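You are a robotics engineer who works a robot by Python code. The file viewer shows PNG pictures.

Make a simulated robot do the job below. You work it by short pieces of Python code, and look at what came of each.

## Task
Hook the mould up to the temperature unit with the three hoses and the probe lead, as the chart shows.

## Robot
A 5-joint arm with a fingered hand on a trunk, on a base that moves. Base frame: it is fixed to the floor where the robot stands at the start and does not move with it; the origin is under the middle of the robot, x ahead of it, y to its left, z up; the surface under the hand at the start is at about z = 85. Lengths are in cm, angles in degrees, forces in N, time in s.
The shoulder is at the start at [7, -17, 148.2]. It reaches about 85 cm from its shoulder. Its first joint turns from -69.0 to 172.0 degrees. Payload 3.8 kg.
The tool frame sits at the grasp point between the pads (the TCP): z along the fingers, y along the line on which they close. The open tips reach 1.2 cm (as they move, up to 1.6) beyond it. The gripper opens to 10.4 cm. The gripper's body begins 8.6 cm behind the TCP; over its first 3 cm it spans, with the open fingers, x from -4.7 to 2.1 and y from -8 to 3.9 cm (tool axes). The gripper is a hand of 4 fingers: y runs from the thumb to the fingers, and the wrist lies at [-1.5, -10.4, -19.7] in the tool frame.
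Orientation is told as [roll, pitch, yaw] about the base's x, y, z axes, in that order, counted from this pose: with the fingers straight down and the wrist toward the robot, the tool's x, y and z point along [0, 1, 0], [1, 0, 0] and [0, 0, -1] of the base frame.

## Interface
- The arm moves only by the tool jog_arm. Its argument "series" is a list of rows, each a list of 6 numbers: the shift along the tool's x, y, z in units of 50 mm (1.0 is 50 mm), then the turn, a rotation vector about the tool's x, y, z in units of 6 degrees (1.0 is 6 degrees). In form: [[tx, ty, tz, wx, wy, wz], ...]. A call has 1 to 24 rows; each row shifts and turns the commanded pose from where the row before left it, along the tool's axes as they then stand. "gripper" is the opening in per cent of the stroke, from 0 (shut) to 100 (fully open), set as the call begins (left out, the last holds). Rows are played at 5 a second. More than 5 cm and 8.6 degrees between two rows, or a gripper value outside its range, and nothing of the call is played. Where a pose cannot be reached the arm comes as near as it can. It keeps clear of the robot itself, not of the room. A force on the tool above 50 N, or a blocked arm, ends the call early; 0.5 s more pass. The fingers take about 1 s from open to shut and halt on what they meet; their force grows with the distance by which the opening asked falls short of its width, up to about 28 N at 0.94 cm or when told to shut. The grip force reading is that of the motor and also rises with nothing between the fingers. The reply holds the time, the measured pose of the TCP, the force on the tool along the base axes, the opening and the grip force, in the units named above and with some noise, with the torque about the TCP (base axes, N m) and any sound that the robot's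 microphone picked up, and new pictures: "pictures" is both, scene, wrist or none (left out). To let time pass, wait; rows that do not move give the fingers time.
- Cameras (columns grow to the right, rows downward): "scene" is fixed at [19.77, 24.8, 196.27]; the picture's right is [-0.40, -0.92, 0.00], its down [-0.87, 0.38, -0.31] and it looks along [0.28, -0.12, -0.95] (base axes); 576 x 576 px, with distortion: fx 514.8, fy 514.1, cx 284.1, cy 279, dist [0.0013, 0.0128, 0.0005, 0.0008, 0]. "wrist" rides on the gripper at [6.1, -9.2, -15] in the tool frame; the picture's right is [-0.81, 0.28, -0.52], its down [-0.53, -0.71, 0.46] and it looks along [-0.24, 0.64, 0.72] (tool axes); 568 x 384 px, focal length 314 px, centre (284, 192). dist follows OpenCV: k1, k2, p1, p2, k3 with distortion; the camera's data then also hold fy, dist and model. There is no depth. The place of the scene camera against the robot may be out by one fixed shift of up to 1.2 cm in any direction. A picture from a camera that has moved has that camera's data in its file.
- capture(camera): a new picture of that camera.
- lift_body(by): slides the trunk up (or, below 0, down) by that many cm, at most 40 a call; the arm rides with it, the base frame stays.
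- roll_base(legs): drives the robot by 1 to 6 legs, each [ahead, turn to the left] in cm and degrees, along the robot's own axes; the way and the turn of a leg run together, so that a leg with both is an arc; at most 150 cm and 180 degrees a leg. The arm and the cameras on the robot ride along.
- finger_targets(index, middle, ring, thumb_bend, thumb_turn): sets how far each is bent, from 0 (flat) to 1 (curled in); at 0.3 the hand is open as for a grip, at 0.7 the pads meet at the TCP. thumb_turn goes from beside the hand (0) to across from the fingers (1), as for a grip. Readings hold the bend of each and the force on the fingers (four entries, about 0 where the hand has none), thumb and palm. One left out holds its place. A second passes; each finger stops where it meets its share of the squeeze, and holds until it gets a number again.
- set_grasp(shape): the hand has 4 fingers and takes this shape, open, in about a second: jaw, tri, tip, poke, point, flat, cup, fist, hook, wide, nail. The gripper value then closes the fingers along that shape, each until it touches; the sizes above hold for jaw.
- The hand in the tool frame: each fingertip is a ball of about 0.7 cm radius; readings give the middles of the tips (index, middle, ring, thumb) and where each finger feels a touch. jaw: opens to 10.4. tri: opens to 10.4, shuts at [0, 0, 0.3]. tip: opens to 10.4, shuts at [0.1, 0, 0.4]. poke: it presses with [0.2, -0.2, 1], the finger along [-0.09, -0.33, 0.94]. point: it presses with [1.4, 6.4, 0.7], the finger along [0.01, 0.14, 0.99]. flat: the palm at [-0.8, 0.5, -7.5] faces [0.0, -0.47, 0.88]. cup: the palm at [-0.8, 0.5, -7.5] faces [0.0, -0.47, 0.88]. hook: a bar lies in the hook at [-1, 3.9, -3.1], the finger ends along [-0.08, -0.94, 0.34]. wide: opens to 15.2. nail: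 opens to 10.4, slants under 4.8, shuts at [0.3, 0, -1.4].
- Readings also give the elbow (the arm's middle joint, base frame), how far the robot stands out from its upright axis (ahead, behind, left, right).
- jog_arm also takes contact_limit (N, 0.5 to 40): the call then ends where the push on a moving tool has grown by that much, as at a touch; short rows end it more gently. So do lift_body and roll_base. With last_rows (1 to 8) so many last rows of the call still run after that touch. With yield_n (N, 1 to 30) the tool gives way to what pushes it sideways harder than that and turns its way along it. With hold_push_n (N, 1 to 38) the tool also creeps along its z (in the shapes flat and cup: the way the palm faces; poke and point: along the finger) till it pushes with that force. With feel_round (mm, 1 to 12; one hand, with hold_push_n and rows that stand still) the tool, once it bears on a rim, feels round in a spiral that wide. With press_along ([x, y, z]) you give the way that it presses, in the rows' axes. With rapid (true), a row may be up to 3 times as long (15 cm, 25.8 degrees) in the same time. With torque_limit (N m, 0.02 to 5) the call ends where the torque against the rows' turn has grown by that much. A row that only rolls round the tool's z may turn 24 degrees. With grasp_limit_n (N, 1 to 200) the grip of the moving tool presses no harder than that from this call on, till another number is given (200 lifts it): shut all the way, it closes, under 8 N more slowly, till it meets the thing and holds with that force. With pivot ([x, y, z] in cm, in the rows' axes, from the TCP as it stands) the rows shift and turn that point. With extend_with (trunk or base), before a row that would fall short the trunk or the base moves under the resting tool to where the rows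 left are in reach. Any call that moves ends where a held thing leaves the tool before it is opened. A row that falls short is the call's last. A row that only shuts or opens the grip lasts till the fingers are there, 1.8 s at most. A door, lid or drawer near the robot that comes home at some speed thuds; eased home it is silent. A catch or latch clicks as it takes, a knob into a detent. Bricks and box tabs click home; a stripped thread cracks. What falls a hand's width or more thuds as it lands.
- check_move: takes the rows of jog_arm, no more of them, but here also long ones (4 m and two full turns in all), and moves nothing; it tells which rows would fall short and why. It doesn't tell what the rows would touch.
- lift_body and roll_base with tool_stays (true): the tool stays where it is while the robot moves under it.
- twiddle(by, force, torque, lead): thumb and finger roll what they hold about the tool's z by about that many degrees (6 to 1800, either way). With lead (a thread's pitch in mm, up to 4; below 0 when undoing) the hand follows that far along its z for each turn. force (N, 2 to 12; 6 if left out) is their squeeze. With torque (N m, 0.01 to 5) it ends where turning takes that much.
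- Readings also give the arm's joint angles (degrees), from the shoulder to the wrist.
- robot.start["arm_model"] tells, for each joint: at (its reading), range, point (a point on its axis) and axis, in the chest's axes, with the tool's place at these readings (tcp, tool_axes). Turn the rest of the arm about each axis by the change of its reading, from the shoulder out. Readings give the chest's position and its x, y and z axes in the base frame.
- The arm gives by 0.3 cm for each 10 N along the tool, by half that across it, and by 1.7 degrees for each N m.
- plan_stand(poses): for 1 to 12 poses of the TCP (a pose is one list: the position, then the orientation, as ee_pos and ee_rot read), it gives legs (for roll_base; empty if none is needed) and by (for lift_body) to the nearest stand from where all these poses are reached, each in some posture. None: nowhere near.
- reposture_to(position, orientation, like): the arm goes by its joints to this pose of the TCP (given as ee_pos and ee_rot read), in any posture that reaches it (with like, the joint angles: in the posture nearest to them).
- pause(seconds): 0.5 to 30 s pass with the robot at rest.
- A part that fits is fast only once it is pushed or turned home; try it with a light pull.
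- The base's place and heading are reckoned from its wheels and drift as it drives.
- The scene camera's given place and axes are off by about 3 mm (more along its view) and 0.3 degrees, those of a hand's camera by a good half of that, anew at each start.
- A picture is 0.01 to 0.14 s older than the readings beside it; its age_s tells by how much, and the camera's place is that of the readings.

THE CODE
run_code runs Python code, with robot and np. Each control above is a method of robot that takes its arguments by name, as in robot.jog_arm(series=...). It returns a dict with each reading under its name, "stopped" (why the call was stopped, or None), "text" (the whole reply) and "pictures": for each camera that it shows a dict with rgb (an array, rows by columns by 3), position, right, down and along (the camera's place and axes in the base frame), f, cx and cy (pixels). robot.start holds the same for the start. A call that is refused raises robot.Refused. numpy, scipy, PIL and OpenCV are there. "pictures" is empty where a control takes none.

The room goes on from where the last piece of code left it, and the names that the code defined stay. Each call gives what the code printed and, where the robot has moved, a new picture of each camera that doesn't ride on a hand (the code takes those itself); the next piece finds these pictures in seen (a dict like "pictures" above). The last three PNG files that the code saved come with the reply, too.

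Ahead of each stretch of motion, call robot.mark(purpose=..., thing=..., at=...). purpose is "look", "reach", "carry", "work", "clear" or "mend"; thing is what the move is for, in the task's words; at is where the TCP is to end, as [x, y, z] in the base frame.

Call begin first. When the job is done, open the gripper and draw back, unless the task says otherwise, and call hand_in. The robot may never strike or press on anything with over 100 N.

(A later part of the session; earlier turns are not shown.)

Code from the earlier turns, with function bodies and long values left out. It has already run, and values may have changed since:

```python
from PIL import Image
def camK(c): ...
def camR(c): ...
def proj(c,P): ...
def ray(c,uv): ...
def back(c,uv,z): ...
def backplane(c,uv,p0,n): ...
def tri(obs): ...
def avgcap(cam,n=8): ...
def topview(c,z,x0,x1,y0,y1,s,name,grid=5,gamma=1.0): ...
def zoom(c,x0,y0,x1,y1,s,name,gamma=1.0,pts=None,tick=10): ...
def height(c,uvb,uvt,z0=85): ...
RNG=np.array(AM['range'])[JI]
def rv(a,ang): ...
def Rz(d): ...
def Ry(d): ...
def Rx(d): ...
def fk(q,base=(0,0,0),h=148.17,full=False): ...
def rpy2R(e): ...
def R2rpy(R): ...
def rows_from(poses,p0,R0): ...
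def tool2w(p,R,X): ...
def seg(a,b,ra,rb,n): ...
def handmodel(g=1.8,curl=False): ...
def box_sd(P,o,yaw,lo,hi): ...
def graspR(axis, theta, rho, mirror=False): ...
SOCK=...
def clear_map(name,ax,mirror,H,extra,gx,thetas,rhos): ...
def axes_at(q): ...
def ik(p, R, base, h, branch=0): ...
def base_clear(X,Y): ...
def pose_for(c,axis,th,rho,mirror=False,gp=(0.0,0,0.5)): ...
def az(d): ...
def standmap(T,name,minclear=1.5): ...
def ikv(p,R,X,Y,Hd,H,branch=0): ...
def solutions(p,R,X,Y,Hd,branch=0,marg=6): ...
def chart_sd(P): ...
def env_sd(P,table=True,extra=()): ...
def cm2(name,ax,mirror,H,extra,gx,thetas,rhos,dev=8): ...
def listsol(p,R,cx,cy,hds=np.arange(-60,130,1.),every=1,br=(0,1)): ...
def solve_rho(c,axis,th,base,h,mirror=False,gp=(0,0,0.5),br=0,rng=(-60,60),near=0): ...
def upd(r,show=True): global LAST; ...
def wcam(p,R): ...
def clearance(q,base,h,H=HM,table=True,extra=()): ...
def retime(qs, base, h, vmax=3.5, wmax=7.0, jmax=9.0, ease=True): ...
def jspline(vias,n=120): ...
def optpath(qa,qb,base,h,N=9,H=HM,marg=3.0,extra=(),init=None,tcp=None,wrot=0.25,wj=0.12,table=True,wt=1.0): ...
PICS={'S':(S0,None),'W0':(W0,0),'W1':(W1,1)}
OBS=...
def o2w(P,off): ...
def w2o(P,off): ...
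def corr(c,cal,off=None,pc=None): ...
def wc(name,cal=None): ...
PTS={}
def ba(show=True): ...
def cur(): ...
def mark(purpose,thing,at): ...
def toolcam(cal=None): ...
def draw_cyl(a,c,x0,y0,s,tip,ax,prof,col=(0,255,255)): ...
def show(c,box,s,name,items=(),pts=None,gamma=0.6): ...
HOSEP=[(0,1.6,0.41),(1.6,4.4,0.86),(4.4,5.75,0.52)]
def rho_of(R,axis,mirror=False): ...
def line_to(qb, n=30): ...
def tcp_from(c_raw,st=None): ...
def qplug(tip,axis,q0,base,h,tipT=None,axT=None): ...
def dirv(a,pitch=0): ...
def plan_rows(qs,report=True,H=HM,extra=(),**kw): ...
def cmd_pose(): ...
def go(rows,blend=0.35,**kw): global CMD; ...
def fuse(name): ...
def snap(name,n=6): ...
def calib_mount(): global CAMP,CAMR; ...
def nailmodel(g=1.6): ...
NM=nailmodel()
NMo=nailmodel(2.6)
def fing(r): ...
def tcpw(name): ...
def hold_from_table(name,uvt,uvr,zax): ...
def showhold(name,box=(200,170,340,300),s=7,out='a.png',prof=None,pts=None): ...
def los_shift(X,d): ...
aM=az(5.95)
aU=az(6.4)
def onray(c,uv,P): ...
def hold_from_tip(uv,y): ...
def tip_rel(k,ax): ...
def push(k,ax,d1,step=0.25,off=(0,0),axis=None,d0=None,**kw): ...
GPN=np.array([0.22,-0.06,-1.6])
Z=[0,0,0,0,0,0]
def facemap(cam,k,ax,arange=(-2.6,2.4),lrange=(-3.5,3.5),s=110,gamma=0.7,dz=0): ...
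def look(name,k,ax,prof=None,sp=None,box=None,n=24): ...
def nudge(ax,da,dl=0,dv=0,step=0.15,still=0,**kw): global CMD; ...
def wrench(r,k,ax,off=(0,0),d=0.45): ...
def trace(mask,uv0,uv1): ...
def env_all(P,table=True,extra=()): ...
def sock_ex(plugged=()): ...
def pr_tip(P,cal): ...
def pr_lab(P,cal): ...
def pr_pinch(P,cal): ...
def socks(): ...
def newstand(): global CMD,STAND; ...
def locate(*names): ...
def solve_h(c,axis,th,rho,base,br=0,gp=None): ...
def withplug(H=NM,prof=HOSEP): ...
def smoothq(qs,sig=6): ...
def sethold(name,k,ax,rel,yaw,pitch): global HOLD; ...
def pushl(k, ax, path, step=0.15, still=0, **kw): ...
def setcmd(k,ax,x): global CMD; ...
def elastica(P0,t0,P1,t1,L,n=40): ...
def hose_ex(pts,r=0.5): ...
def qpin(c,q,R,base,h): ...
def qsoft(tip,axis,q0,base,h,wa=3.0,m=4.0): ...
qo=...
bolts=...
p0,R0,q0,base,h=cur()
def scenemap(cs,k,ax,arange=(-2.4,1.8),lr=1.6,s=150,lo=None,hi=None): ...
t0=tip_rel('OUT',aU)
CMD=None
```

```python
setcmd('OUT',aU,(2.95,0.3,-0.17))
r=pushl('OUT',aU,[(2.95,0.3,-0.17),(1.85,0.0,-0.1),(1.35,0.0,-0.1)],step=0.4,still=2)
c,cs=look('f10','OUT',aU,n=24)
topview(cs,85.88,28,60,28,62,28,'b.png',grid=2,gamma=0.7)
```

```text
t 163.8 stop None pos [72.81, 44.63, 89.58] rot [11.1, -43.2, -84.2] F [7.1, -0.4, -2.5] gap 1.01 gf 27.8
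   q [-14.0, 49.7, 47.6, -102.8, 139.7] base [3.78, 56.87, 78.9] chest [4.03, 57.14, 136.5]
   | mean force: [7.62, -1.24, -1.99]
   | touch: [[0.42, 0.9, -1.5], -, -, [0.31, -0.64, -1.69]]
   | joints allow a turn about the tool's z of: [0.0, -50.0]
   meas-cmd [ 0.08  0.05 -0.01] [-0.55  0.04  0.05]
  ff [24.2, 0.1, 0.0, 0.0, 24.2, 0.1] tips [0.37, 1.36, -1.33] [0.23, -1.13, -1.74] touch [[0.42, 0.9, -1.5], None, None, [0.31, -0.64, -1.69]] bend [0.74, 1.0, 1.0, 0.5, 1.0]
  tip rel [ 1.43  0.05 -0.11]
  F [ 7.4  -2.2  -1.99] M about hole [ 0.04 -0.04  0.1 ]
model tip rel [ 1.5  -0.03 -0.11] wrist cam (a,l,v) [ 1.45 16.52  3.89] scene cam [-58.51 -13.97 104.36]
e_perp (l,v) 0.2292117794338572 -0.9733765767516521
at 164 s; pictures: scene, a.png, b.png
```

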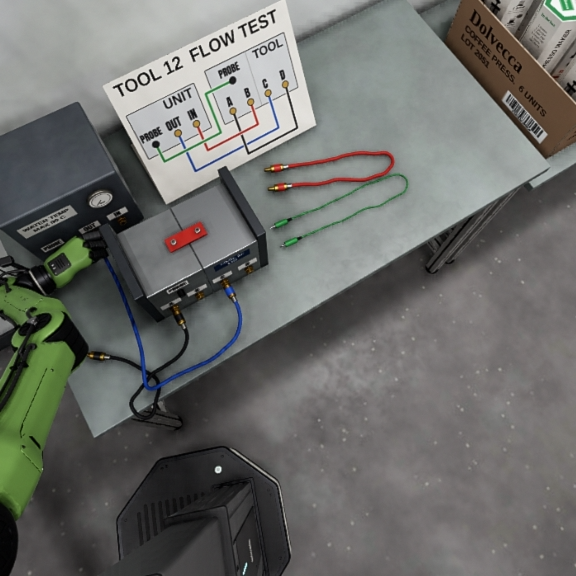

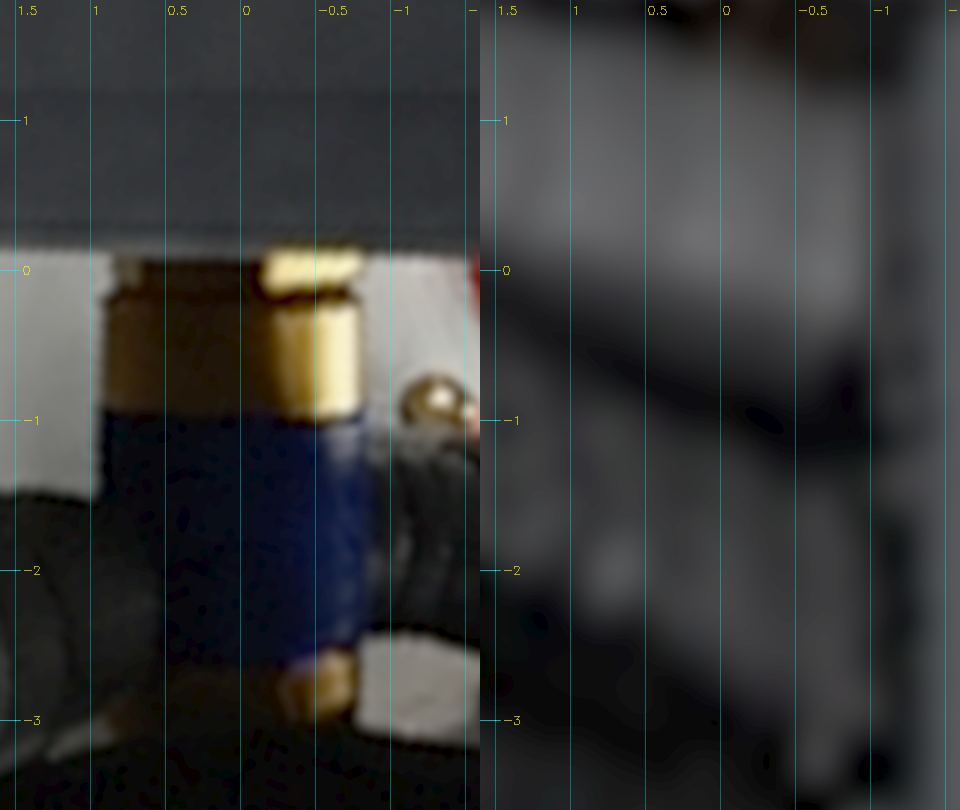

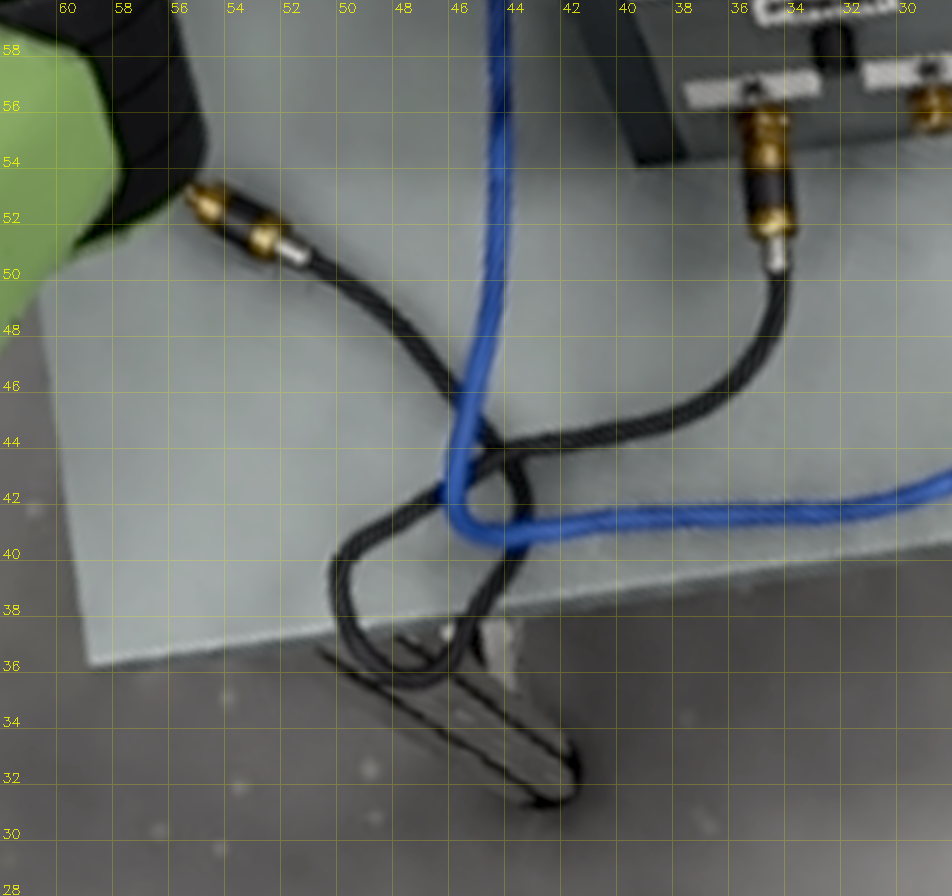

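```python
aK=dirv(62,0); tK=np.array([52.1,53.5,85.88])+aK*3.15; cK=tK-aK*3.55
p0,R0,q0,base,h=cur(); print(base,h)
for hd in (77.7,70,60):
    b=(base[0],base[1],hd); print(hd,[(th,[(round(x,1),q.round(0).tolist()) for x,q in solve_h(cK,aK,th,0.3,b)]) for th in (10,13,15)])
exD=sock_ex(('A','C','OUT'))
for hd in (25,30,36,42,50):
    b=(base[0],base[1],hd); out=[]
    for th in (10,13,15):
      for hx in (142,148.2):
        s=solve_rho(SOCK['D']-aM*1.6,aM,th,b,hx,gp=GPN)
        if s is None: continue
        P=tool2w(s[2],s[3],NM[:,:3]); m=(env_sd(P,True,exD)-NM[:,3]); out.append((th,hx,round(s[0],1),s[1].round(0).astype(int).tolist(),float(m[-4:].min().round(1)),float(m[:-4].min().round(1))))
    print(hd,out)
```

```text
(np.float64(5.239717693684641), np.float64(57.066813433441), np.float64(77.71867578859607)) 136.5
77.7 [(10, []), (13, []), (15, [])]
70 [(10, []), (13, []), (15, [])]
60 [(10, [(129.0, [-57.0, 64.0, 133.0, -85.0, 145.0])]), (13, []), (15, [])]
25 [(10, 142, 7.0, [-21, 45, 87, -78, 124], -0.2, 0.3), (10, 148.2, 1.3, [-15, 40, 73, -65, 121], 0.9, 0.4), (13, 142, 5.9, [-23, 46, 88, -75, 128], 0.2, 0.3), (13, 148.2, 0.2, [-17, 40, 74, -62, 124], 1.3, 0.4), (15, 142, 5.0, [-24, 47, 89, -73, 131], 0.5, 0.3), (15, 148.2, -0.7, [-18, 40, 74, -60, 126], 1.5, 0.5)]
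30 [(10, 142, 10.8, [-27, 48, 87, -79, 132], -0.9, 0.3), (10, 148.2, 4.3, [-21, 42, 73, -65, 128], 0.4, 0.3), (13, 142, 9.4, [-29, 49, 88, -76, 136], -0.5, 0.3), (13, 148.2, 2.9, [-23, 42, 74, -62, 131], 0.8, 0.4), (15, 142, 8.3, [-31, 49, 89, -74, 139], -0.1, 0.3), (15, 148.2, 1.8, [-24, 43, 74, -60, 134], 1.1, 0.4)]
36 [(10, 142, 15.5, [-34, 49, 86, -80, 140], -2.0, 0.3), (10, 148.2, 8.0, [-27, 43, 72, -66, 136], -0.4, 0.3), (13, 142, 13.8, [-36, 50, 87, -77, 144], -1.4, 0.4), (13, 148.2, 6.2, [-29, 44, 73, -62, 140], 0.2, 0.3), (15, 142, 12.4, [-38, 51, 88, -75, 147], -0.9, 0.3), (15, 148.2, 4.8, [-31, 44, 74, -60, 142], 0.6, 0.3)]
42 [(10, 142, 20.3, [-40, 49, 84, -82, 147], -2.6, 0.1), (10, 148.2, 11.8, [-33, 44, 70, -66, 143], -1.2, 0.3), (13, 142, 18.2, [-42, 50, 85, -78, 152], -1.8, 0.2), (13, 148.2, 9.6, [-35, 44, 72, -63, 147], -0.5, 0.3), (15, 142, 16.5, [-44, 51, 86, -76, 155], -1.3, 0.3), (15, 148.2, 7.8, [-37, 45, 72, -60, 150], 0.0, 0.3)]
50 [(10, 142, 26.6, [-45, 47, 80, -83, 155], -2.6, -0.1), (10, 148.2, 17.0, [-38, 42, 67, -67, 151], -2.3, 0.3), (13, 142, 24.0, [-48, 48, 82, -80, 159], -1.8, 0.0), (13, 148.2, 14.2, [-41, 43, 68, -63, 155], -1.5, 0.4), (15, 142, 22.0, [-50, 49, 83, -78, 162], -1.3, 0.1), (15, 148.2, 12.0, [-43, 44, 69, -61, 158], -0.8, 0.3)]
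at 164 s; pictures: none, as the robot has not moved
```

```python
def okq(q,m=2): return ((q>RNG[:,0]+m)&(q<RNG[:,1]-m)).all()
res=[]
for bx in (-10,-5,0,5):
  for by in (50,57,64,71):
    if base_clear(np.array([bx]),np.array([by]))[0]<2: continue
    for hd in (10,18,26,34,42,50):
        b=(bx,by,hd)
        hs=[(x,q) for x,q in solve_h(cK,aK,14,0.3,b) if x<148.5 and okq(q)]
        if not hs: continue
        best=None
        for hx in (148.2,143,138):
            s=solve_rho(SOCK['D']-aM*1.6,aM,14,b,hx,gp=GPN,rng=(-30,30))
            if s is not None and okq(s[1]) and s[1][2]>30: best=(hx,round(s[0],1),s[1].round(0).astype(int).tolist()); break
        print(b,[(round(x,1),q.round(0).astype(int).tolist(),float(clearance(q,b,x,NM)[1].round(1))) for x,q in hs],best)
```

```text
(-10, 50, 42) [(123.9, [3, 32, 110, -90, 80], 11.4)] (148.2, 4.5, [0, 42, 43, -56, 125])
(-10, 50, 50) [(132.7, [-9, 38, 100, -75, 94], 14.0)] (148.2, 10.7, [-8, 44, 40, -56, 134])
(-10, 57, 26) [(108.7, [27, 22, 118, -112, 54], 4.6)] (143, 0.3, [12, 40, 48, -59, 106])
(-10, 57, 34) [(127.6, [2, 29, 105, -80, 73], 12.8)] (143, 6.9, [1, 45, 50, -60, 117])
(-10, 57, 42) [(134.8, [-8, 35, 96, -66, 87], 14.0)] (143, 13.6, [-9, 49, 49, -61, 128])
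(-10, 57, 50) [(139.0, [-17, 41, 90, -58, 100], 14.0)] (143, 20.1, [-17, 49, 45, -61, 137])
(-10, 64, 18) [(121.3, [15, 19, 107, -87, 52], 10.7)] (138, 0.6, [22, 41, 46, -59, 94])
(-10, 64, 26) [(133.3, [3, 25, 94, -65, 65], 13.8)] (138, 7.9, [9, 47, 51, -60, 106])
(-10, 64, 34) [(138.9, [-5, 31, 86, -54, 77], 14.0)] (143, 8.5, [7, 48, 31, -46, 112])
(-10, 64, 42) [(141.8, [-13, 37, 81, -48, 90], 14.0)] (138, 22.1, [-16, 55, 49, -61, 130])
(-10, 64, 50) [(142.9, [-22, 43, 80, -44, 104], 14.0)] (138, 28.4, [-24, 54, 44, -60, 139])
(-10, 71, 10) [(134.1, [13, 14, 83, -59, 44], 13.8)] None
(-10, 71, 18) [(142.8, [9, 20, 68, -42, 54], 14.0)] None
(-10, 71, 26) [(146.7, [5, 25, 60, -33, 64], 14.0)] None
(-10, 71, 34) [(148.3, [-2, 30, 57, -29, 75], 14.0)] None
(-10, 71, 42) [(148.0, [-11, 36, 60, -28, 89], 14.0)] None
(-10, 71, 50) [(145.3, [-26, 45, 69, -31, 107], 14.0)] None
(-5, 50, 42) [(119.8, [0, 33, 125, -102, 81], 8.4)] (148.2, 6.3, [-13, 42, 59, -64, 133])
(-5, 50, 50) [(128.9, [-15, 40, 115, -85, 99], 13.7)] (148.2, 12.6, [-20, 43, 57, -65, 142])
(-5, 57, 34) [(124.4, [-4, 31, 119, -89, 76], 11.5)] (148.2, 4.0, [-5, 42, 49, -54, 122])
(-5, 57, 42) [(131.1, [-16, 38, 112, -76, 92], 14.0)] (148.2, 9.3, [-13, 44, 48, -54, 133])
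(-5, 57, 50) [(134.8, [-27, 45, 107, -68, 108], 14.0)] (148.2, 14.6, [-20, 45, 44, -54, 141])
(-5, 64, 18) [(119.9, [9, 20, 119, -93, 54], 9.5)] (143, 0.7, [11, 40, 50, -55, 101])
(-5, 64, 26) [(130.4, [-5, 28, 108, -73, 69], 13.4)] (143, 6.6, [0, 45, 53, -56, 113])
(-5, 64, 34) [(135.0, [-15, 35, 103, -64, 84], 14.0)] (143, 12.4, [-12, 49, 53, -56, 125])
(-5, 64, 42) [(136.9, [-25, 43, 101, -59, 100], 14.0)] (143, 18.0, [-21, 51, 50, -56, 136])
(-5, 64, 50) [(136.8, [-38, 53, 102, -56, 120], 14.0)] (143, 23.2, [-28, 50, 45, -55, 145])
(-5, 71, 10) [(133.2, [5, 15, 96, -64, 47], 13.5)] (138, 1.1, [24, 40, 44, -54, 87])
(-5, 71, 18) [(139.7, [-2, 22, 87, -51, 58], 14.0)] (138, 7.8, [10, 47, 50, -54, 100])
(-5, 71, 26) [(142.2, [-9, 29, 84, -46, 71], 14.0)] (143, 7.9, [8, 47, 31, -40, 106])
(-5, 71, 34) [(142.2, [-18, 37, 86, -44, 86], 14.0)] (143, 12.8, [-3, 50, 30, -39, 119])
(-5, 71, 42) [(139.8, [-32, 48, 92, -45, 107], 14.0)] (138, 25.6, [-27, 56, 47, -54, 139])
(0, 50, 50) [(124.3, [-19, 41, 130, -97, 102], 11.5)] (148.2, 12.4, [-30, 43, 69, -70, 149])
(0, 57, 34) [(120.4, [-7, 32, 133, -100, 78], 9.0)] (148.2, 4.9, [-17, 43, 63, -59, 131])
(0, 57, 42) [(126.9, [-23, 42, 127, -86, 98], 13.5)] (148.2, 9.9, [-25, 45, 62, -60, 141])
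(0, 57, 50) [(130.2, [-36, 51, 123, -78, 117], 13.6)] (148.2, 15.0, [-32, 44, 58, -60, 149])
(0, 64, 18) [(117.5, [4, 20, 131, -101, 56], 7.8)] (148.2, -1.0, [5, 38, 48, -48, 105])
(0, 64, 26) [(126.9, [-12, 30, 123, -81, 73], 12.6)] (148.2, 3.5, [-6, 42, 50, -48, 117])
(0, 64, 34) [(130.6, [-24, 40, 119, -73, 91], 14.0)] (148.2, 7.8, [-15, 45, 50, -48, 129])
(0, 64, 42) [(131.6, [-37, 53, 119, -68, 113], 14.0)] (148.2, 11.9, [-24, 46, 47, -47, 139])
(0, 71, 10) [(131.5, [-4, 17, 109, -68, 49], 13.2)] (143, 1.3, [14, 39, 47, -49, 93])
(0, 71, 18) [(136.0, [-11, 25, 103, -59, 63], 14.0)] (143, 6.4, [1, 45, 51, -49, 106])
(0, 71, 26) [(136.9, [-20, 34, 104, -56, 79], 14.0)] (143, 11.1, [-11, 50, 52, -49, 120])
(0, 71, 34) [(135.3, [-33, 48, 109, -56, 101], 14.0)] (143, 15.5, [-22, 52, 50, -48, 133])
(5, 57, 42) [(122.1, [-27, 45, 141, -97, 102], 11.3)] (148.2, 8.8, [-35, 44, 72, -62, 148])
(5, 57, 50) [(125.2, [-43, 58, 138, -89, 126], 11.0)] (148.2, 13.2, [-41, 43, 69, -62, 156])
(5, 64, 26) [(123.0, [-18, 33, 136, -90, 78], 11.4)] (148.2, 4.0, [-18, 44, 63, -52, 126])
(5, 64, 34) [(125.8, [-32, 47, 134, -82, 100], 14.0)] (148.2, 7.6, [-28, 46, 62, -51, 138])
(5, 64, 42) [(125.6, [-52, 71, 136, -78, 136], 11.8)] (148.2, 11.1, [-35, 46, 59, -51, 148])
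(5, 71, 10) [(128.9, [-11, 19, 121, -74, 53], 12.7)] (148.2, -0.2, [8, 38, 43, -41, 97])
(5, 71, 18) [(131.6, [-20, 30, 119, -67, 69], 13.8)] (148.2, 3.4, [-3, 43, 46, -41, 110])
(5, 71, 26) [(130.9, [-31, 44, 122, -65, 91], 14.0)] (148.2, 6.6, [-14, 46, 46, -40, 122])
at 164 s; pictures: none, as the robot has not moved
```

```python
for hd in (77.7,72,66,60):
  b=(base[0],base[1],hd)
  for th in (0,4,8):
    print(hd,th,[(hx,(lambda s:None if s is None else (round(s[0],1),s[1].round(0).astype(int).tolist()))(solve_rho(cK,aK,th,b,hx,gp=GPN,rng=(-30,30)))) for hx in (128,132,136.5,142,148)])
for hd in (10,15,20,25):
    b=(base[0],base[1],hd); out=[]
    for th in (0,4,8):
        s=solve_rho(SOCK['D']-aM*1.6,aM,th,b,148.2,gp=GPN)
        if s is None: continue
        P=tool2w(s[2],s[3],NM[:,:3]); m=(env_sd(P,True,exD)-NM[:,3]); out.append((th,round(s[0],1),s[1].round(0).astype(int).tolist(),float(m[-4:].min().round(1)),float(m[:-4].min().round(1)),float(clearance(s[1],b,148.2,NM)[1].round(1))))
    print(hd,out)
```

```text
77.7 0 [(128, (14.6, [-69, 61, 132, -102, 157])), (132, (8.7, [-67, 57, 126, -91, 152])), (136.5, (3.1, [-62, 50, 117, -81, 146])), (142, (-2.2, [-55, 43, 106, -70, 138])), (148, (-6.3, [-47, 36, 92, -59, 129]))]
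77.7 4 [(128, (11.2, [-76, 67, 133, -95, 168])), (132, (4.5, [-73, 63, 126, -83, 163])), (136.5, (-1.2, [-67, 54, 118, -73, 154])), (142, (-5.7, [-59, 45, 106, -63, 143])), (148, (-9.1, [-49, 37, 91, -53, 133]))]
77.7 8 [(128, (6.5, [-88, 82, 133, -88, -171])), (132, None), (136.5, (-9.7, [-75, 63, 116, -59, 168])), (142, (-10.3, [-62, 47, 105, -54, 149])), (148, (-12.3, [-52, 37, 91, -46, 137]))]
72 0 [(128, (12.1, [-63, 61, 133, -102, 148])), (132, (6.8, [-60, 56, 126, -92, 144])), (136.5, (1.7, [-56, 49, 118, -82, 137])), (142, (-3.2, [-50, 42, 107, -72, 129])), (148, (-7.3, [-42, 35, 92, -61, 122]))]
72 4 [(128, (9.6, [-69, 67, 134, -96, 158])), (132, (3.7, [-65, 61, 127, -85, 152])), (136.5, (-1.4, [-60, 53, 118, -75, 144])), (142, (-5.8, [-53, 44, 107, -66, 134])), (148, (-9.3, [-45, 36, 92, -55, 125]))]
72 8 [(128, None), (132, (-1.4, [-74, 70, 127, -76, 167])), (136.5, (-5.8, [-65, 57, 118, -67, 153])), (142, (-9.1, [-56, 46, 106, -59, 140])), (148, (-11.8, [-46, 37, 92, -49, 129]))]
66 0 [(128, (9.1, [-55, 58, 134, -101, 137])), (132, (4.4, [-52, 53, 127, -92, 132])), (136.5, (-0.2, [-49, 47, 118, -83, 127])), (142, (-4.7, [-44, 40, 107, -73, 120])), (148, (-8.5, [-37, 33, 93, -62, 113]))]
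66 4 [(128, (7.2, [-60, 63, 134, -96, 146])), (132, (2.3, [-57, 57, 127, -86, 140])), (136.5, (-2.2, [-52, 49, 119, -77, 133])), (142, (-6.4, [-46, 41, 107, -68, 124])), (148, (-9.9, [-39, 34, 93, -57, 117]))]
66 8 [(128, (4.5, [-67, 71, 135, -90, 159])), (132, (-0.9, [-62, 62, 127, -80, 150])), (136.5, (-5.1, [-56, 53, 119, -71, 140])), (142, (-8.7, [-49, 43, 107, -62, 129])), (148, (-11.6, [-41, 35, 92, -52, 120]))]
60 0 [(128, (5.7, [-46, 54, 134, -101, 124])), (132, (1.7, [-44, 49, 127, -93, 120])), (136.5, (-2.3, [-41, 43, 118, -84, 115])), (142, (-6.4, [-37, 37, 107, -74, 109])), (148, (-10.0, [-31, 31, 92, -64, 104]))]
60 4 [(128, (4.6, [-50, 58, 134, -96, 131])), (132, (0.4, [-48, 52, 127, -87, 126])), (136.5, (-3.6, [-44, 45, 119, -79, 121])), (142, (-7.5, [-39, 38, 107, -70, 114])), (148, (-10.8, [-33, 32, 93, -59, 107]))]
60 8 [(128, (2.7, [-55, 63, 135, -90, 141])), (132, (-1.6, [-52, 55, 127, -82, 134])), (136.5, (-5.4, [-47, 48, 119, -74, 126])), (142, (-8.9, [-42, 39, 107, -64, 118])), (148, (-11.9, [-35, 32, 93, -54, 111]))]
10 [(0, -8.5, [8, 29, 63, -72, 90], 1.5, 0.6, 4.8), (4, -8.0, [5, 29, 65, -69, 93], 1.9, 0.7, 5.4), (8, -7.9, [3, 30, 68, -66, 97], 2.2, 0.7, 6.0)]
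15 [(0, -4.5, [2, 32, 65, -72, 96], 1.0, 0.6, 4.4), (4, -4.4, [0, 33, 68, -69, 100], 1.4, 0.6, 5.0), (8, -4.6, [-3, 33, 70, -66, 104], 1.7, 0.6, 5.6)]
20 [(0, -0.5, [-3, 35, 67, -73, 103], 0.4, 0.5, 3.8), (4, -0.8, [-6, 36, 69, -70, 107], 0.8, 0.5, 4.5), (8, -1.4, [-8, 36, 71, -66, 111], 1.2, 0.5, 5.3)]
25 [(0, 3.4, [-9, 38, 68, -73, 110], -0.3, 0.4, 3.2), (4, 2.8, [-12, 39, 70, -70, 114], 0.2, 0.4, 4.0), (8, 1.9, [-14, 39, 72, -67, 119], 0.7, 0.4, 4.9)]
at 164 s; pictures: none, as the robot has not moved
```

```python
p0,R0,q0,base,h=cur(); bK=(base[0],base[1],58.0)
print(solve_h(cK,aK,10,0.3,bK))
hK,qK=solve_h(cK,aK,10,0.3,bK)[0]
exO=hose_ex([SOCK['OUT']-aU*3.6,SOCK['OUT']-aU*10+[0,0,-0.7],[55,44,87.5],[43,45.7,87.3],[41,44,87],[41.5,31,86],[45,24,87.5],SOCK['C']-aM*3.6])
ex=sock_ex(('A','C','OUT'))+exO+bolts+hose_ex([SOCK['A']-aM*3.6,[46,35.5,88],[44.3,41,87]])
pin0=p0+R0@np.array(GPN)
qu=qpin(pin0-R0[:,2]*2.4-aU*0.8,q0,R0,base,h)
qs=optpath(qu,qK,base,h,N=11,H=NMo,marg=np.array([1.5,2,2.5,3,3,3,3,3,3,3,3]),extra=ex)
qs=smoothq(jspline(np.vstack([q0,(q0+qu)/2,qs[::10],qs[-1:]])),2)
rows,poses=plan_rows(qs,H=NMo,extra=ex,vmax=3.5)
for p,R in poses: print((p+R@np.array(GPN)).round(1), (env_sd(tool2w(p,R,NMo[:,:3]),True,ex)-NMo[:,3]).min().round(1))
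print(fk(qK,base,h,True)[2].round(0))
ims=[n for n in PICS]; print(ims)
c0=robot.start['pictures']['scene']; zoom(c0,0,200,200,500,3,'a.png',0.7)
```

```text
[(128.62624556789046, array([-53.57,  61.71, 133.44, -85.91, 138.92]))]
rows 16 max [0.24 0.46 0.34 0.73 0.48 0.84] hand clear 0.2 at 0 arm 7.6
[73.2 45.3 91.6] 0.2
[71.9 46.6 92.3] 1.0
[70.9 48.1 91.8] 1.7
[69.6 49.7 91.4] 3.0
[68.1 51.5 91.3] 3.1
[66.3 53.3 91.3] 3.4
[64.6 55.1 91.5] 3.7
[62.9 56.9 91.6] 4.2
[61.1 58.6 91.9] 4.7
[59.4 60.4 92.1] 5.3
[57.7 62.1 92.4] 6.0
[55.9 63.8 92.7] 6.9
[54.2 65.5 93. ] 8.0
[52.4 67.3 93.4] 9.1
[51.1 68.5 93.6] 10.0
[50.5 69.1 93.8] 10.2
[[ 17.  62. 137.]
 [ 23.  60. 137.]
 [ 50.  43. 125.]
 [ 39.  66. 111.]
 [ 43.  66. 107.]]
['S', 'W0', 'W1', 'W2', 'W3', 'W4', 'W5', 'W6', 'W7', 'W8', 'W9', 'W10', 'W11', 'W12', 'W13', 'W14', 'W15', 'W16', 'W17', 'W18', 'W19', 'W20', 'W21', 'W22', 'W23', 'W24', 'W25', 'W26', 'W27', 'W28', 'W29', 'W30', 'W31', 'W32', 'W33', 'W34', 'W35', 'W36', 'W37', 'b1', 'b2', 'b3', 'b4', 'b5', 'b6', 'b7', 'b8', 'b9', 'b10', 'k1', 'k2', 'k3', 'f1', 'f2', 'f3', 'f4', 'f5', 'f6', 'f7', 'f8', 'f9', 'f10']
at 164 s; pictures: a.png
```

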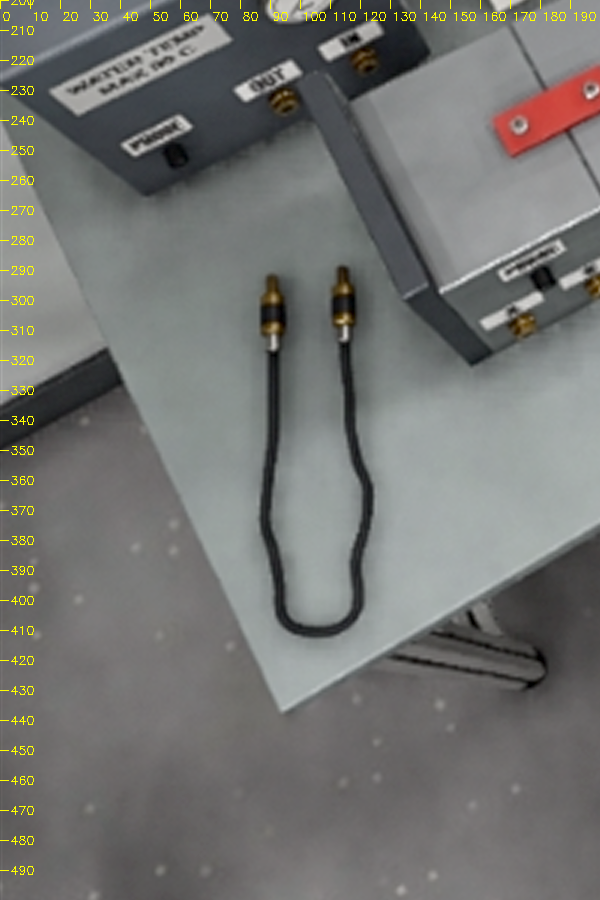

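```python
mark('clear','blue hose plug in OUT',poses[2][0])
r=go([Z,Z]+rows[:2],gripper=23)
mark('reach','black hose, free plug',fk(qK,bK,hK)[0])
r=go(rows[2:])
r=upd(robot.roll_base(legs=[[0,-19.5]])); newstand()
c=snap('k4'); Image.fromarray(c['rgb']).resize((1136,768),Image.LANCZOS).save('a.png')
p0,R0,q0,base,h=cur(); print(base,h,p0+R0@np.array(GPN),cK)
```

```text
t 166.7 stop None pos [70.95, 46.63, 91.47] rot [11.0, -45.7, -82.7] F [-1.4, -0.6, -0.6] gap 2.38 gf 0.1
   q [-18.0, 50.1, 58.6, -111.9, 140.4] base [3.78, 56.86, 78.9] chest [3.79, 57.01, 136.39]
   | joints allow a turn about the tool's z of: [10.0, 0.0]
   meas-cmd [-0.14  0.02  0.28] [-0.21  0.01  0.1 ]
t 170.0 stop None pos [49.24, 70.24, 91.86] rot [9.8, -0.6, -7.5] F [-0.4, 0.0, -0.3] gap 2.38 gf 0.1
   q [-51.9, 60.2, 132.8, -86.5, 136.9] base [3.78, 56.86, 78.9] chest [3.78, 57.0, 136.39]
   | joints allow a turn about the tool's z of: [0.0, 0.0]
   meas-cmd [ 0.1   0.25 -0.34] [-0.26 -0.15  0.06]
t 171.6 stop None pos [50.81, 54.1, 91.81] rot [9.8, -0.6, -27.3] F [0.2, 0.1, -0.8] gap 2.38 gf 0.0
   q [-52.0, 60.3, 132.8, -86.5, 137.0] base [3.72, 57.08, 58.9] chest [3.8, 57.05, 136.39]
(np.float64(5.008311181513337), np.float64(56.98049410695662), np.float64(58.01406731992222)) 136.39 [51.87 53.27 93.42] [51.91 53.15 85.88]
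at 172 s; pictures: scene, a.png
```

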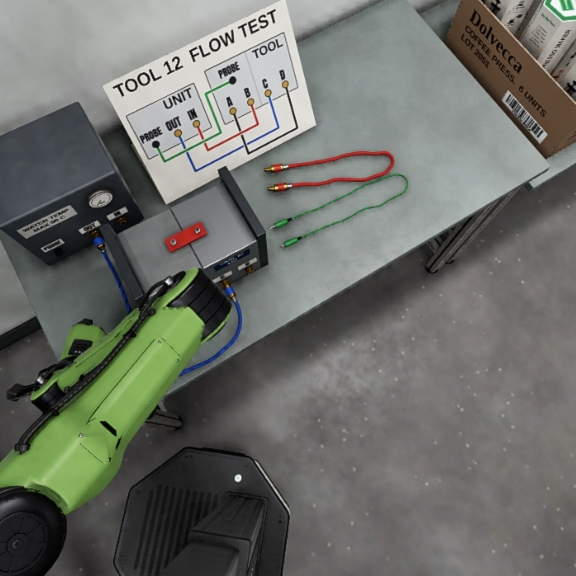

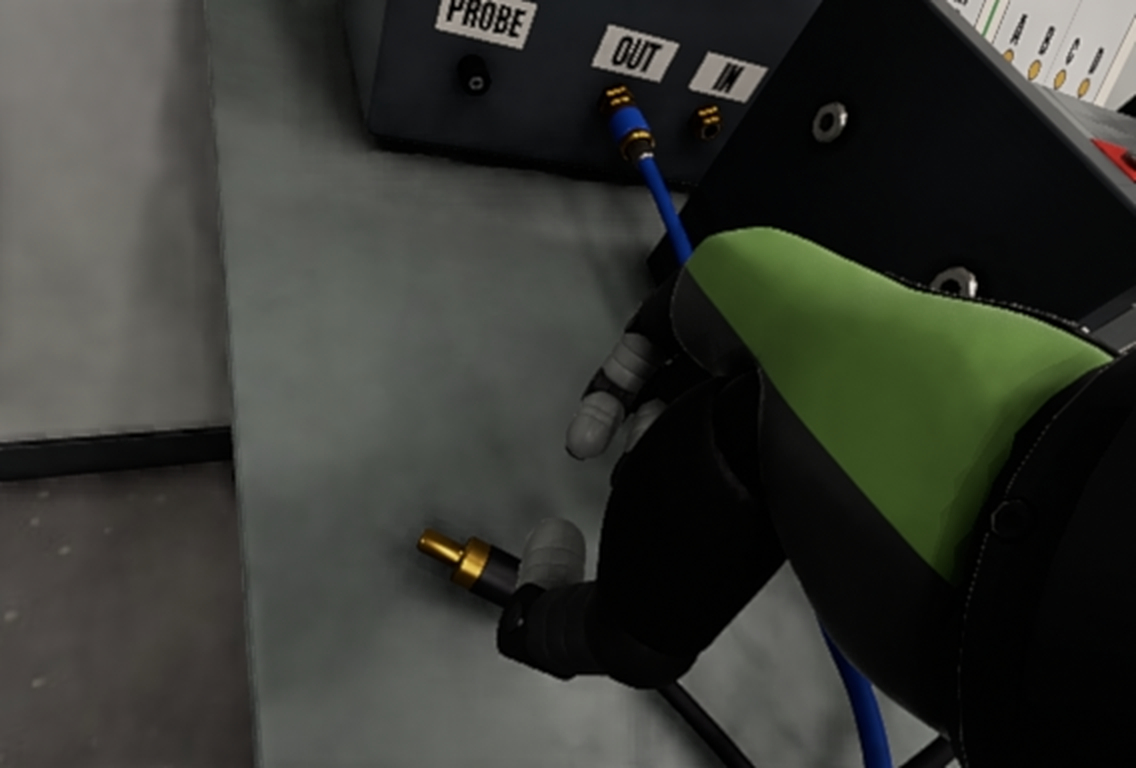

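```python
c=wc('k4'); show(c,(190,240,290,320),9,'a.png',[(tK,aK,HOSEP)],gamma=0.6)
ks=['UP','IN','OUTtl','OUTtr','OUTbl','OUTbr','INtl','INbl','INbr','UPbl','UPbr','Lbb']
zoom(c,205,0,395,140,6,'b.png',0.55,[PTS[k] for k in ks]); print({k:u.round(1).tolist() for k,u in zip(ks,proj(c,[PTS[k] for k in ks]))})
```

```text
{'UP': [237.3, 37.7], 'IN': [354.9, 61.9], 'OUTtl': [302.7, 9.2], 'OUTtr': [338.6, 19.3], 'OUTbl': [293.7, 30.7], 'OUTbr': [328.5, 38.9], 'INtl': [352.7, 23.3], 'INbl': [342.6, 41.8], 'INbr': [371.7, 49.1], 'UPbl': [215.5, 11.7], 'UPbr': [259.9, 22.2], 'Lbb': [322.3, 128.4]}
at 172 s; pictures: a.png, b.png
```

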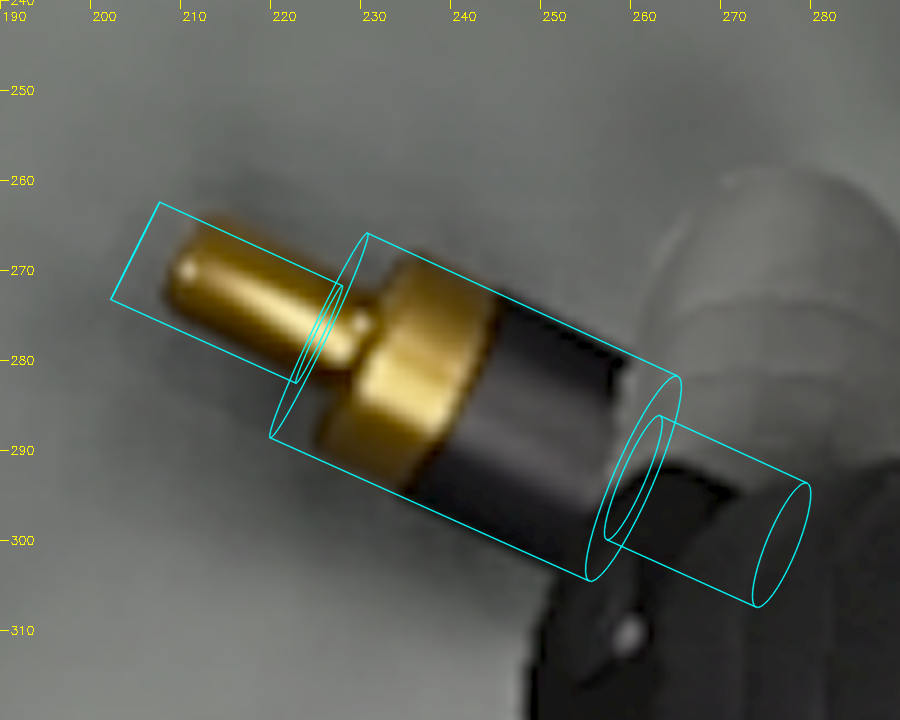

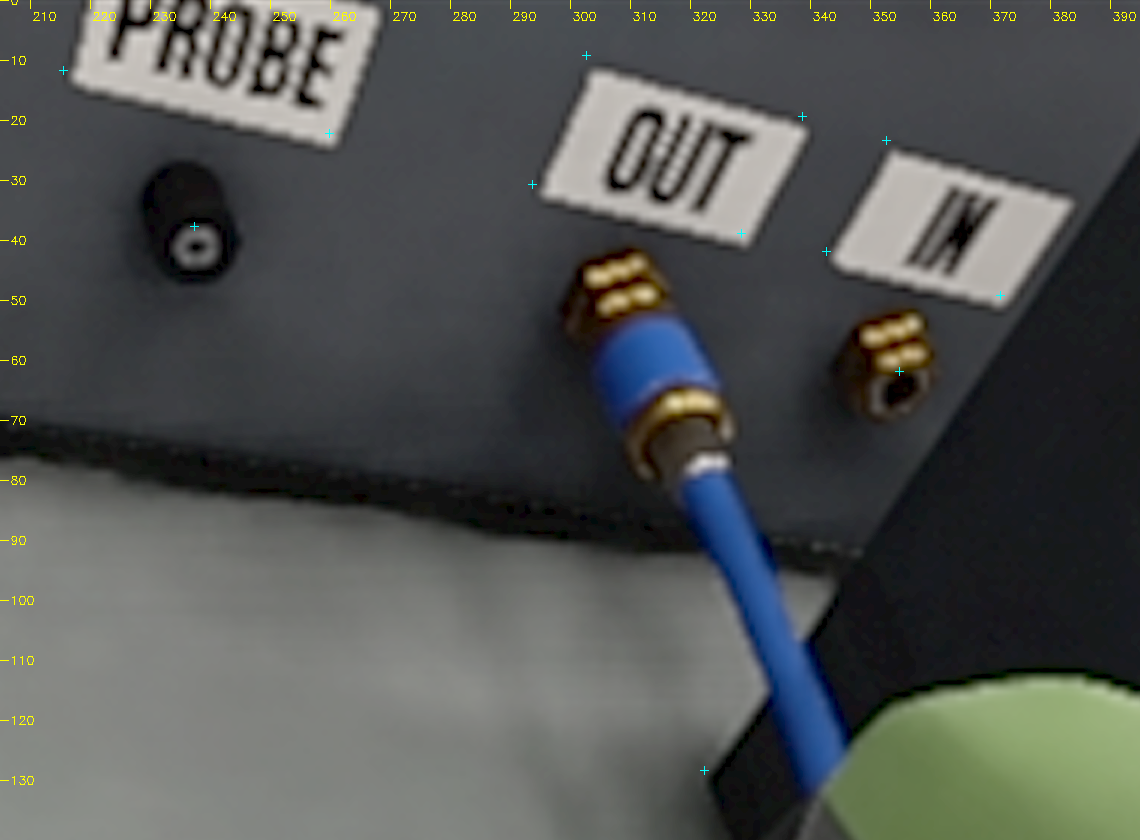

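```python
OBS['k4']={'UP':(237.7,41.0),'IN':(354.7,64.6),'OUTtl':(303.4,11.2),'OUTtr':(339.7,21.3),'OUTbl':(294.9,32.8),'OUTbr':(329.6,41.2),'INtl':(353.3,24.9),'INtr':(384.2,33.7),'INbl':(343.5,44.0),'INbr':(372.3,51.4),'UPbl':(216.6,13.9),'UPbr':(260.5,24.9),'Lbb':(323.0,130.5)}
locate('k4'); c=wc('k4')
pk=back(c,[(210.6,269.6),(229.7,278.6)],85.88); tK=pk[0]; print(tK,np.degrees(np.arctan2(*(pk[0]-pk[1])[1::-1]))); aK=dirv(62,0); cK=tK-aK*3.55
p0,R0,q0,base,h=cur(); hK,qK=solve_h(cK,aK,10,0.3,base)[0]; p,R=fk(qK,base,h); print(hK,qK,p-p0)
r=go(rows_from([(p,R)],p0,R0))
r=upd(robot.lift_body(by=-(h-hK)+2.2)); CMD=None
c=snap('k5'); show(c,(190,190,330,310),7,'a.png',[(tK,aK,HOSEP)],gamma=0.6)
p0,R0,q0,base,h=cur(); print(p0+R0@np.array(GPN),cK)
```

```text
off [ 1.25 -0.93 -1.05] change [ 0.4   0.03 -0.14] res [ 0.1 -0.7  1.1 -0.6  0.2  0.3 -0.1  0.1 -0.5  0.2 -0.2 -0.1  0.5  0.5 -0.3 -0.4  0.1 -0.1  0.5 -0.3 -0.8  0.4 -0.1 -0.2  0.2  0.4]
[53.88 55.94 85.88] 61.082869589840634
128.72114530679468 [-54.69  62.86 133.16 -85.04 140.35] [-0.1  -0.51  0.13]
t 172.6 stop None pos [50.62, 53.62, 92.02] rot [9.8, -0.5, -26.8] F [0.5, -0.9, -0.1] gap 2.38 gf 0.1
   q [-55.0, 63.2, 133.4, -85.4, 140.6] base [3.72, 57.08, 59.0] chest [3.8, 57.0, 136.39]
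   | joints allow a turn about the tool's z of: [0.0, 0.0]
   meas-cmd [-0.1   0.03  0.08] [-0.18 -0.2  -0.18]
t 173.8 stop None pos [50.59, 53.59, 86.68] rot [10.0, -0.3, -26.8] F [0.4, 0.6, -0.4] gap 2.38 gf 0.0
   q [-55.5, 63.9, 133.4, -84.9, 141.6] base [3.72, 57.08, 59.0] chest [3.77, 57.17, 131.1]
[52.09 52.8  88.29] [52.21 52.81 85.88]
at 174 s; pictures: scene, a.png
```

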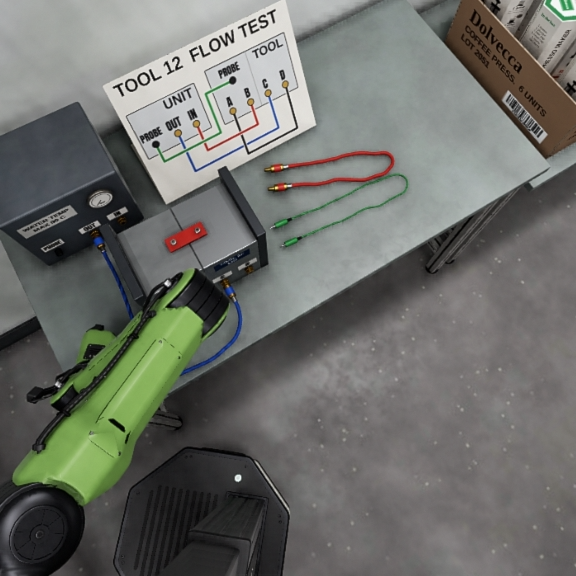

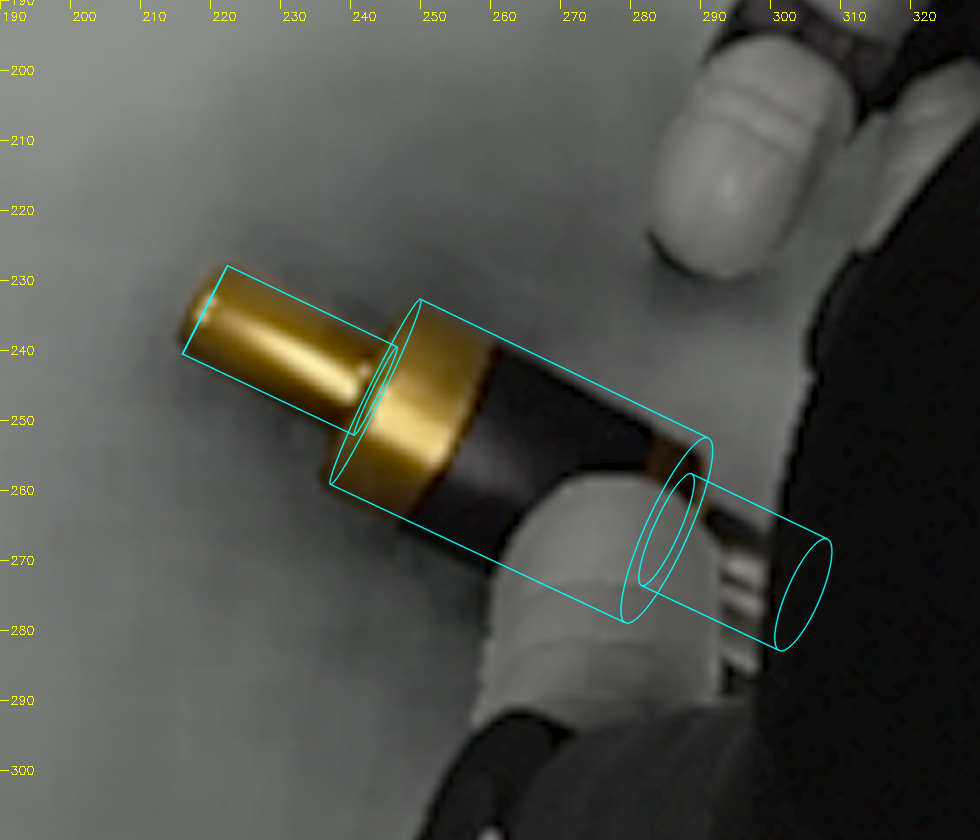

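```python
r=upd(robot.lift_body(by=-2.7,contact_limit=3)); CMD=None
p0,R0,q0,base,h=cur(); print('pinch',p0+R0@np.array(GPN))
r=upd(robot.jog_arm(series=[Z],gripper=0,grasp_limit_n=6,hold_push_n=3)); fing(r)
r=upd(robot.jog_arm(series=[Z,Z],grasp_limit_n=28)); fing(r); CMD=None
c=snap('k6'); show(c,(200,190,330,290),8,'a.png',[(tK,aK,HOSEP)],gamma=0.6)
```

```text
t 176.1 stop the force on the tool changed by as much as was asked; the commanded pose is now the measured one pos [50.62, 53.54, 84.37] rot [10.1, -0.3, -26.8] F [0.1, 0.0, 1.4] gap 2.34 gf 0.2
   q [-55.7, 64.2, 133.6, -84.9, 142.0] base [3.72, 57.08, 59.0] chest [3.76, 57.02, 128.67]
   | touch: [-, -, -, [-0.21, -2.24, -0.78]]
pinch [52.12 52.75 85.98]
t 178.1 stop None pos [50.72, 53.56, 84.34] rot [10.1, -0.3, -26.8] F [2.0, -0.3, 5.0] gap 1.33 gf 6.1
   q [-55.5, 63.9, 133.3, -84.8, 141.6] base [3.72, 57.08, 59.0] chest [3.73, 57.01, 128.67]
   | touch: [[0.3, 0.93, -1.17], -, -, [0.19, -0.98, -1.57]]
   | joints allow a turn about the tool's z of: [0.0, 0.0]
  ff [9.1, 0.0, 0.0, 0.0, 7.2, 0.0] tips [0.29, 1.25, -1.39] [0.32, -1.54, -1.64] touch [[0.3, 0.93, -1.17], None, None, [0.19, -0.98, -1.57]] bend [0.73, 1.0, 1.0, 0.5, 1.0]
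t 179.0 stop None pos [50.71, 53.59, 84.31] rot [10.0, -0.3, -26.8] F [0.8, 1.2, 3.1] gap 1.07 gf 27.9
   q [-55.4, 63.8, 133.3, -84.8, 141.5] base [3.72, 57.08, 59.0] chest [3.72, 57.03, 128.67]
   | mean force: [0.85, 0.13, 3.37]
   | touch: [[0.31, 0.91, -1.5], -, -, [0.37, -0.91, -1.59]]
   | joints allow a turn about the tool's z of: [0.0, 0.0]
  ff [29.1, 0.0, 0.0, 0.0, 27.7, 0.1] tips [0.27, 1.19, -1.4] [0.31, -1.41, -1.58] touch [[0.31, 0.91, -1.5], None, None, [0.37, -0.91, -1.59]] bend [0.74, 1.0, 1.0, 0.5, 1.0]
at 179 s; pictures: scene, a.png
```

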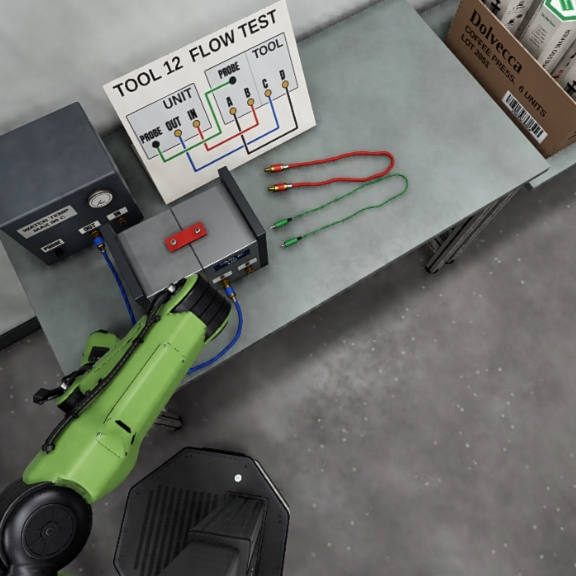

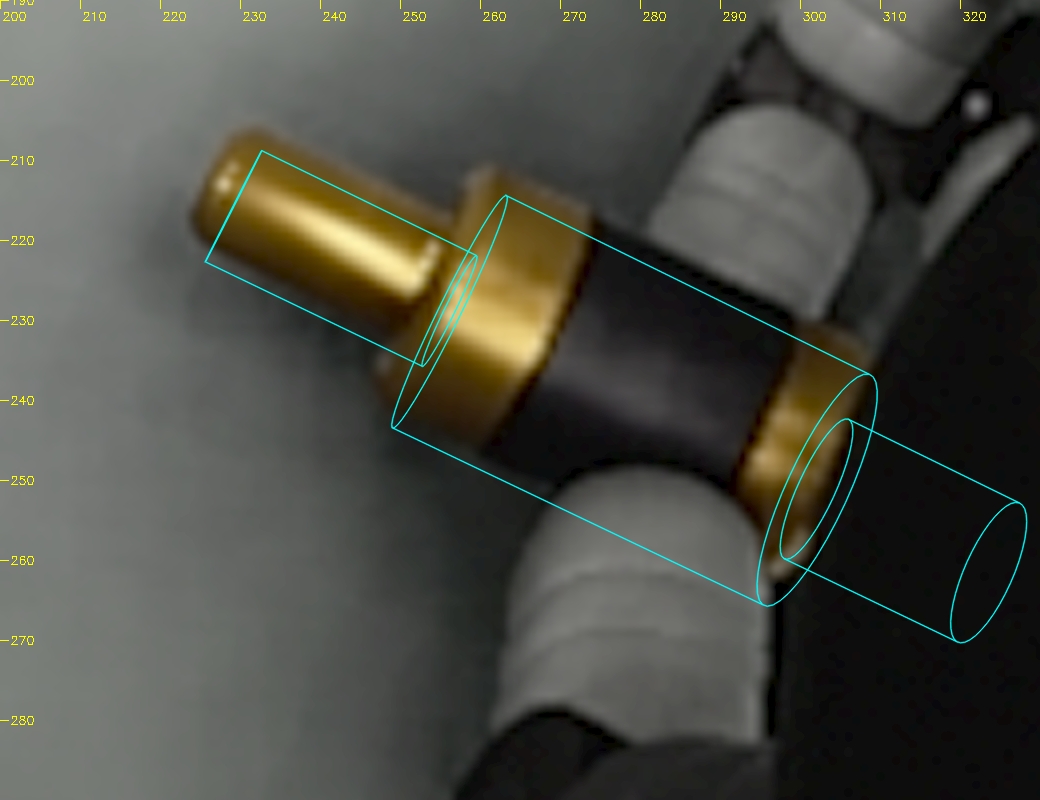

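```python
HOLD=hold_from_table('k6',(226.7,212.2),(301.3,247.3),85.9); print(HOLD); HP=withplug()
p0,R0,q0,base,h=cur(); bD=(base[0],base[1],22.0)
for hx,z in ((139.7,90),(141.7,90)):
  for tip in ([40,57.5],[38,57.5],[36,57]):
    for a_ in (50,62):
        q=qsoft(np.r_[tip,z],dirv(a_,0),q0,base,hx,wa=8,m=4); p,R=fk(q,base,hx); p2,R2=fk(q,bD,hx)
        cl=np.array([clearance(q,(base[0],base[1],x),hx,HP,extra=ex) for x in np.linspace(base[2],22,16)])
        print(hx,tip,a_,q.round(0),(p+R@HOLD['tip']).round(1),(R@HOLD['ax']).round(2),'rho',round(rho_of(R,dirv(a_,0))),'end',(p2+R2@HOLD['tip']).round(1),cl.min(0).round(1))
qD=qplug(SOCK['D']+aM*2.0,aM,np.array([-12,38,72,-65,117.]),bD,148.2); print(qD,rho_of(fk(qD,bD,148.2)[1],aM),clearance(qD,bD,148.2,NM,extra=exD))
```

```text
{'tip': array([ 4.  ,  0.02, -0.95]), 'ax': array([ 0.98, -0.01,  0.17])}
139.7 [40, 57.5] 50 [-53.  28. 133. -78. 127.] [40.  57.5 90. ] [0.64 0.77 0.  ] rho -22 end [33.6 37.1 90. ] [ 2.9 21.8]
139.7 [40, 57.5] 62 [-55.  33. 132. -72. 120.] [40.  57.5 90. ] [0.47 0.88 0.  ] rho -21 end [33.6 37.1 90. ] [ 2.4 21. ]
139.7 [38, 57.5] 50 [-55.  26. 134. -75. 126.] [38.  57.5 90. ] [0.64 0.77 0.  ] rho -25 end [32.  38.3 90. ] [ 3.7 22.2]
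139.7 [38, 57.5] 62 [-57.  30. 133. -71. 118.] [38.  57.5 90. ] [0.47 0.88 0.  ] rho -23 end [32.  38.3 90. ] [ 3.4 22. ]
139.7 [36, 57] 50 [-58.  24. 134. -72. 125.] [36. 57. 90.] [0.64 0.77 0.  ] rho -27 end [30.1 39.1 90. ] [ 4.  22.7]
139.7 [36, 57] 62 [-59.  28. 134. -69. 117.] [36. 57. 90.] [ 0.47  0.88 -0.  ] rho -25 end [30.1 39.1 90. ] [ 3.8 22.4]
141.7 [40, 57.5] 50 [-52.  27. 129. -74. 125.] [40.  57.5 90. ] [0.64 0.77 0.  ] rho -23 end [33.6 37.1 90. ] [ 2.9 21.7]
141.7 [40, 57.5] 62 [-54.  30. 128. -69. 117.] [40.  57.5 90. ] [0.47 0.88 0.  ] rho -22 end [33.6 37.1 90. ] [ 2.4 20.8]
141.7 [38, 57.5] 50 [-54.  24. 130. -72. 124.] [38.  57.5 90. ] [0.64 0.77 0.  ] rho -26 end [32.  38.3 90. ] [ 3.7 22.2]
141.7 [38, 57.5] 62 [-55.  28. 129. -68. 115.] [38.  57.5 90. ] [0.47 0.88 0.  ] rho -24 end [32.  38.3 90. ] [ 3.4 22. ]
141.7 [36, 57] 50 [-56.  22. 130. -69. 123.] [36. 57. 90.] [ 0.64  0.77 -0.  ] rho -28 end [30.1 39.1 90. ] [ 4.  22.6]
141.7 [36, 57] 62 [-58.  26. 130. -66. 114.] [36. 57. 90.] [ 0.47  0.88 -0.  ] rho -26 end [30.1 39.1 90. ] [ 3.8 22.4]
[-12.52  37.87  73.02 -65.28 117.11] -0.472413659556396 (np.float64(0.32198437477757613), np.float64(5.652662261042321))
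at 179 s; pictures: none, as the robot has not moved
```

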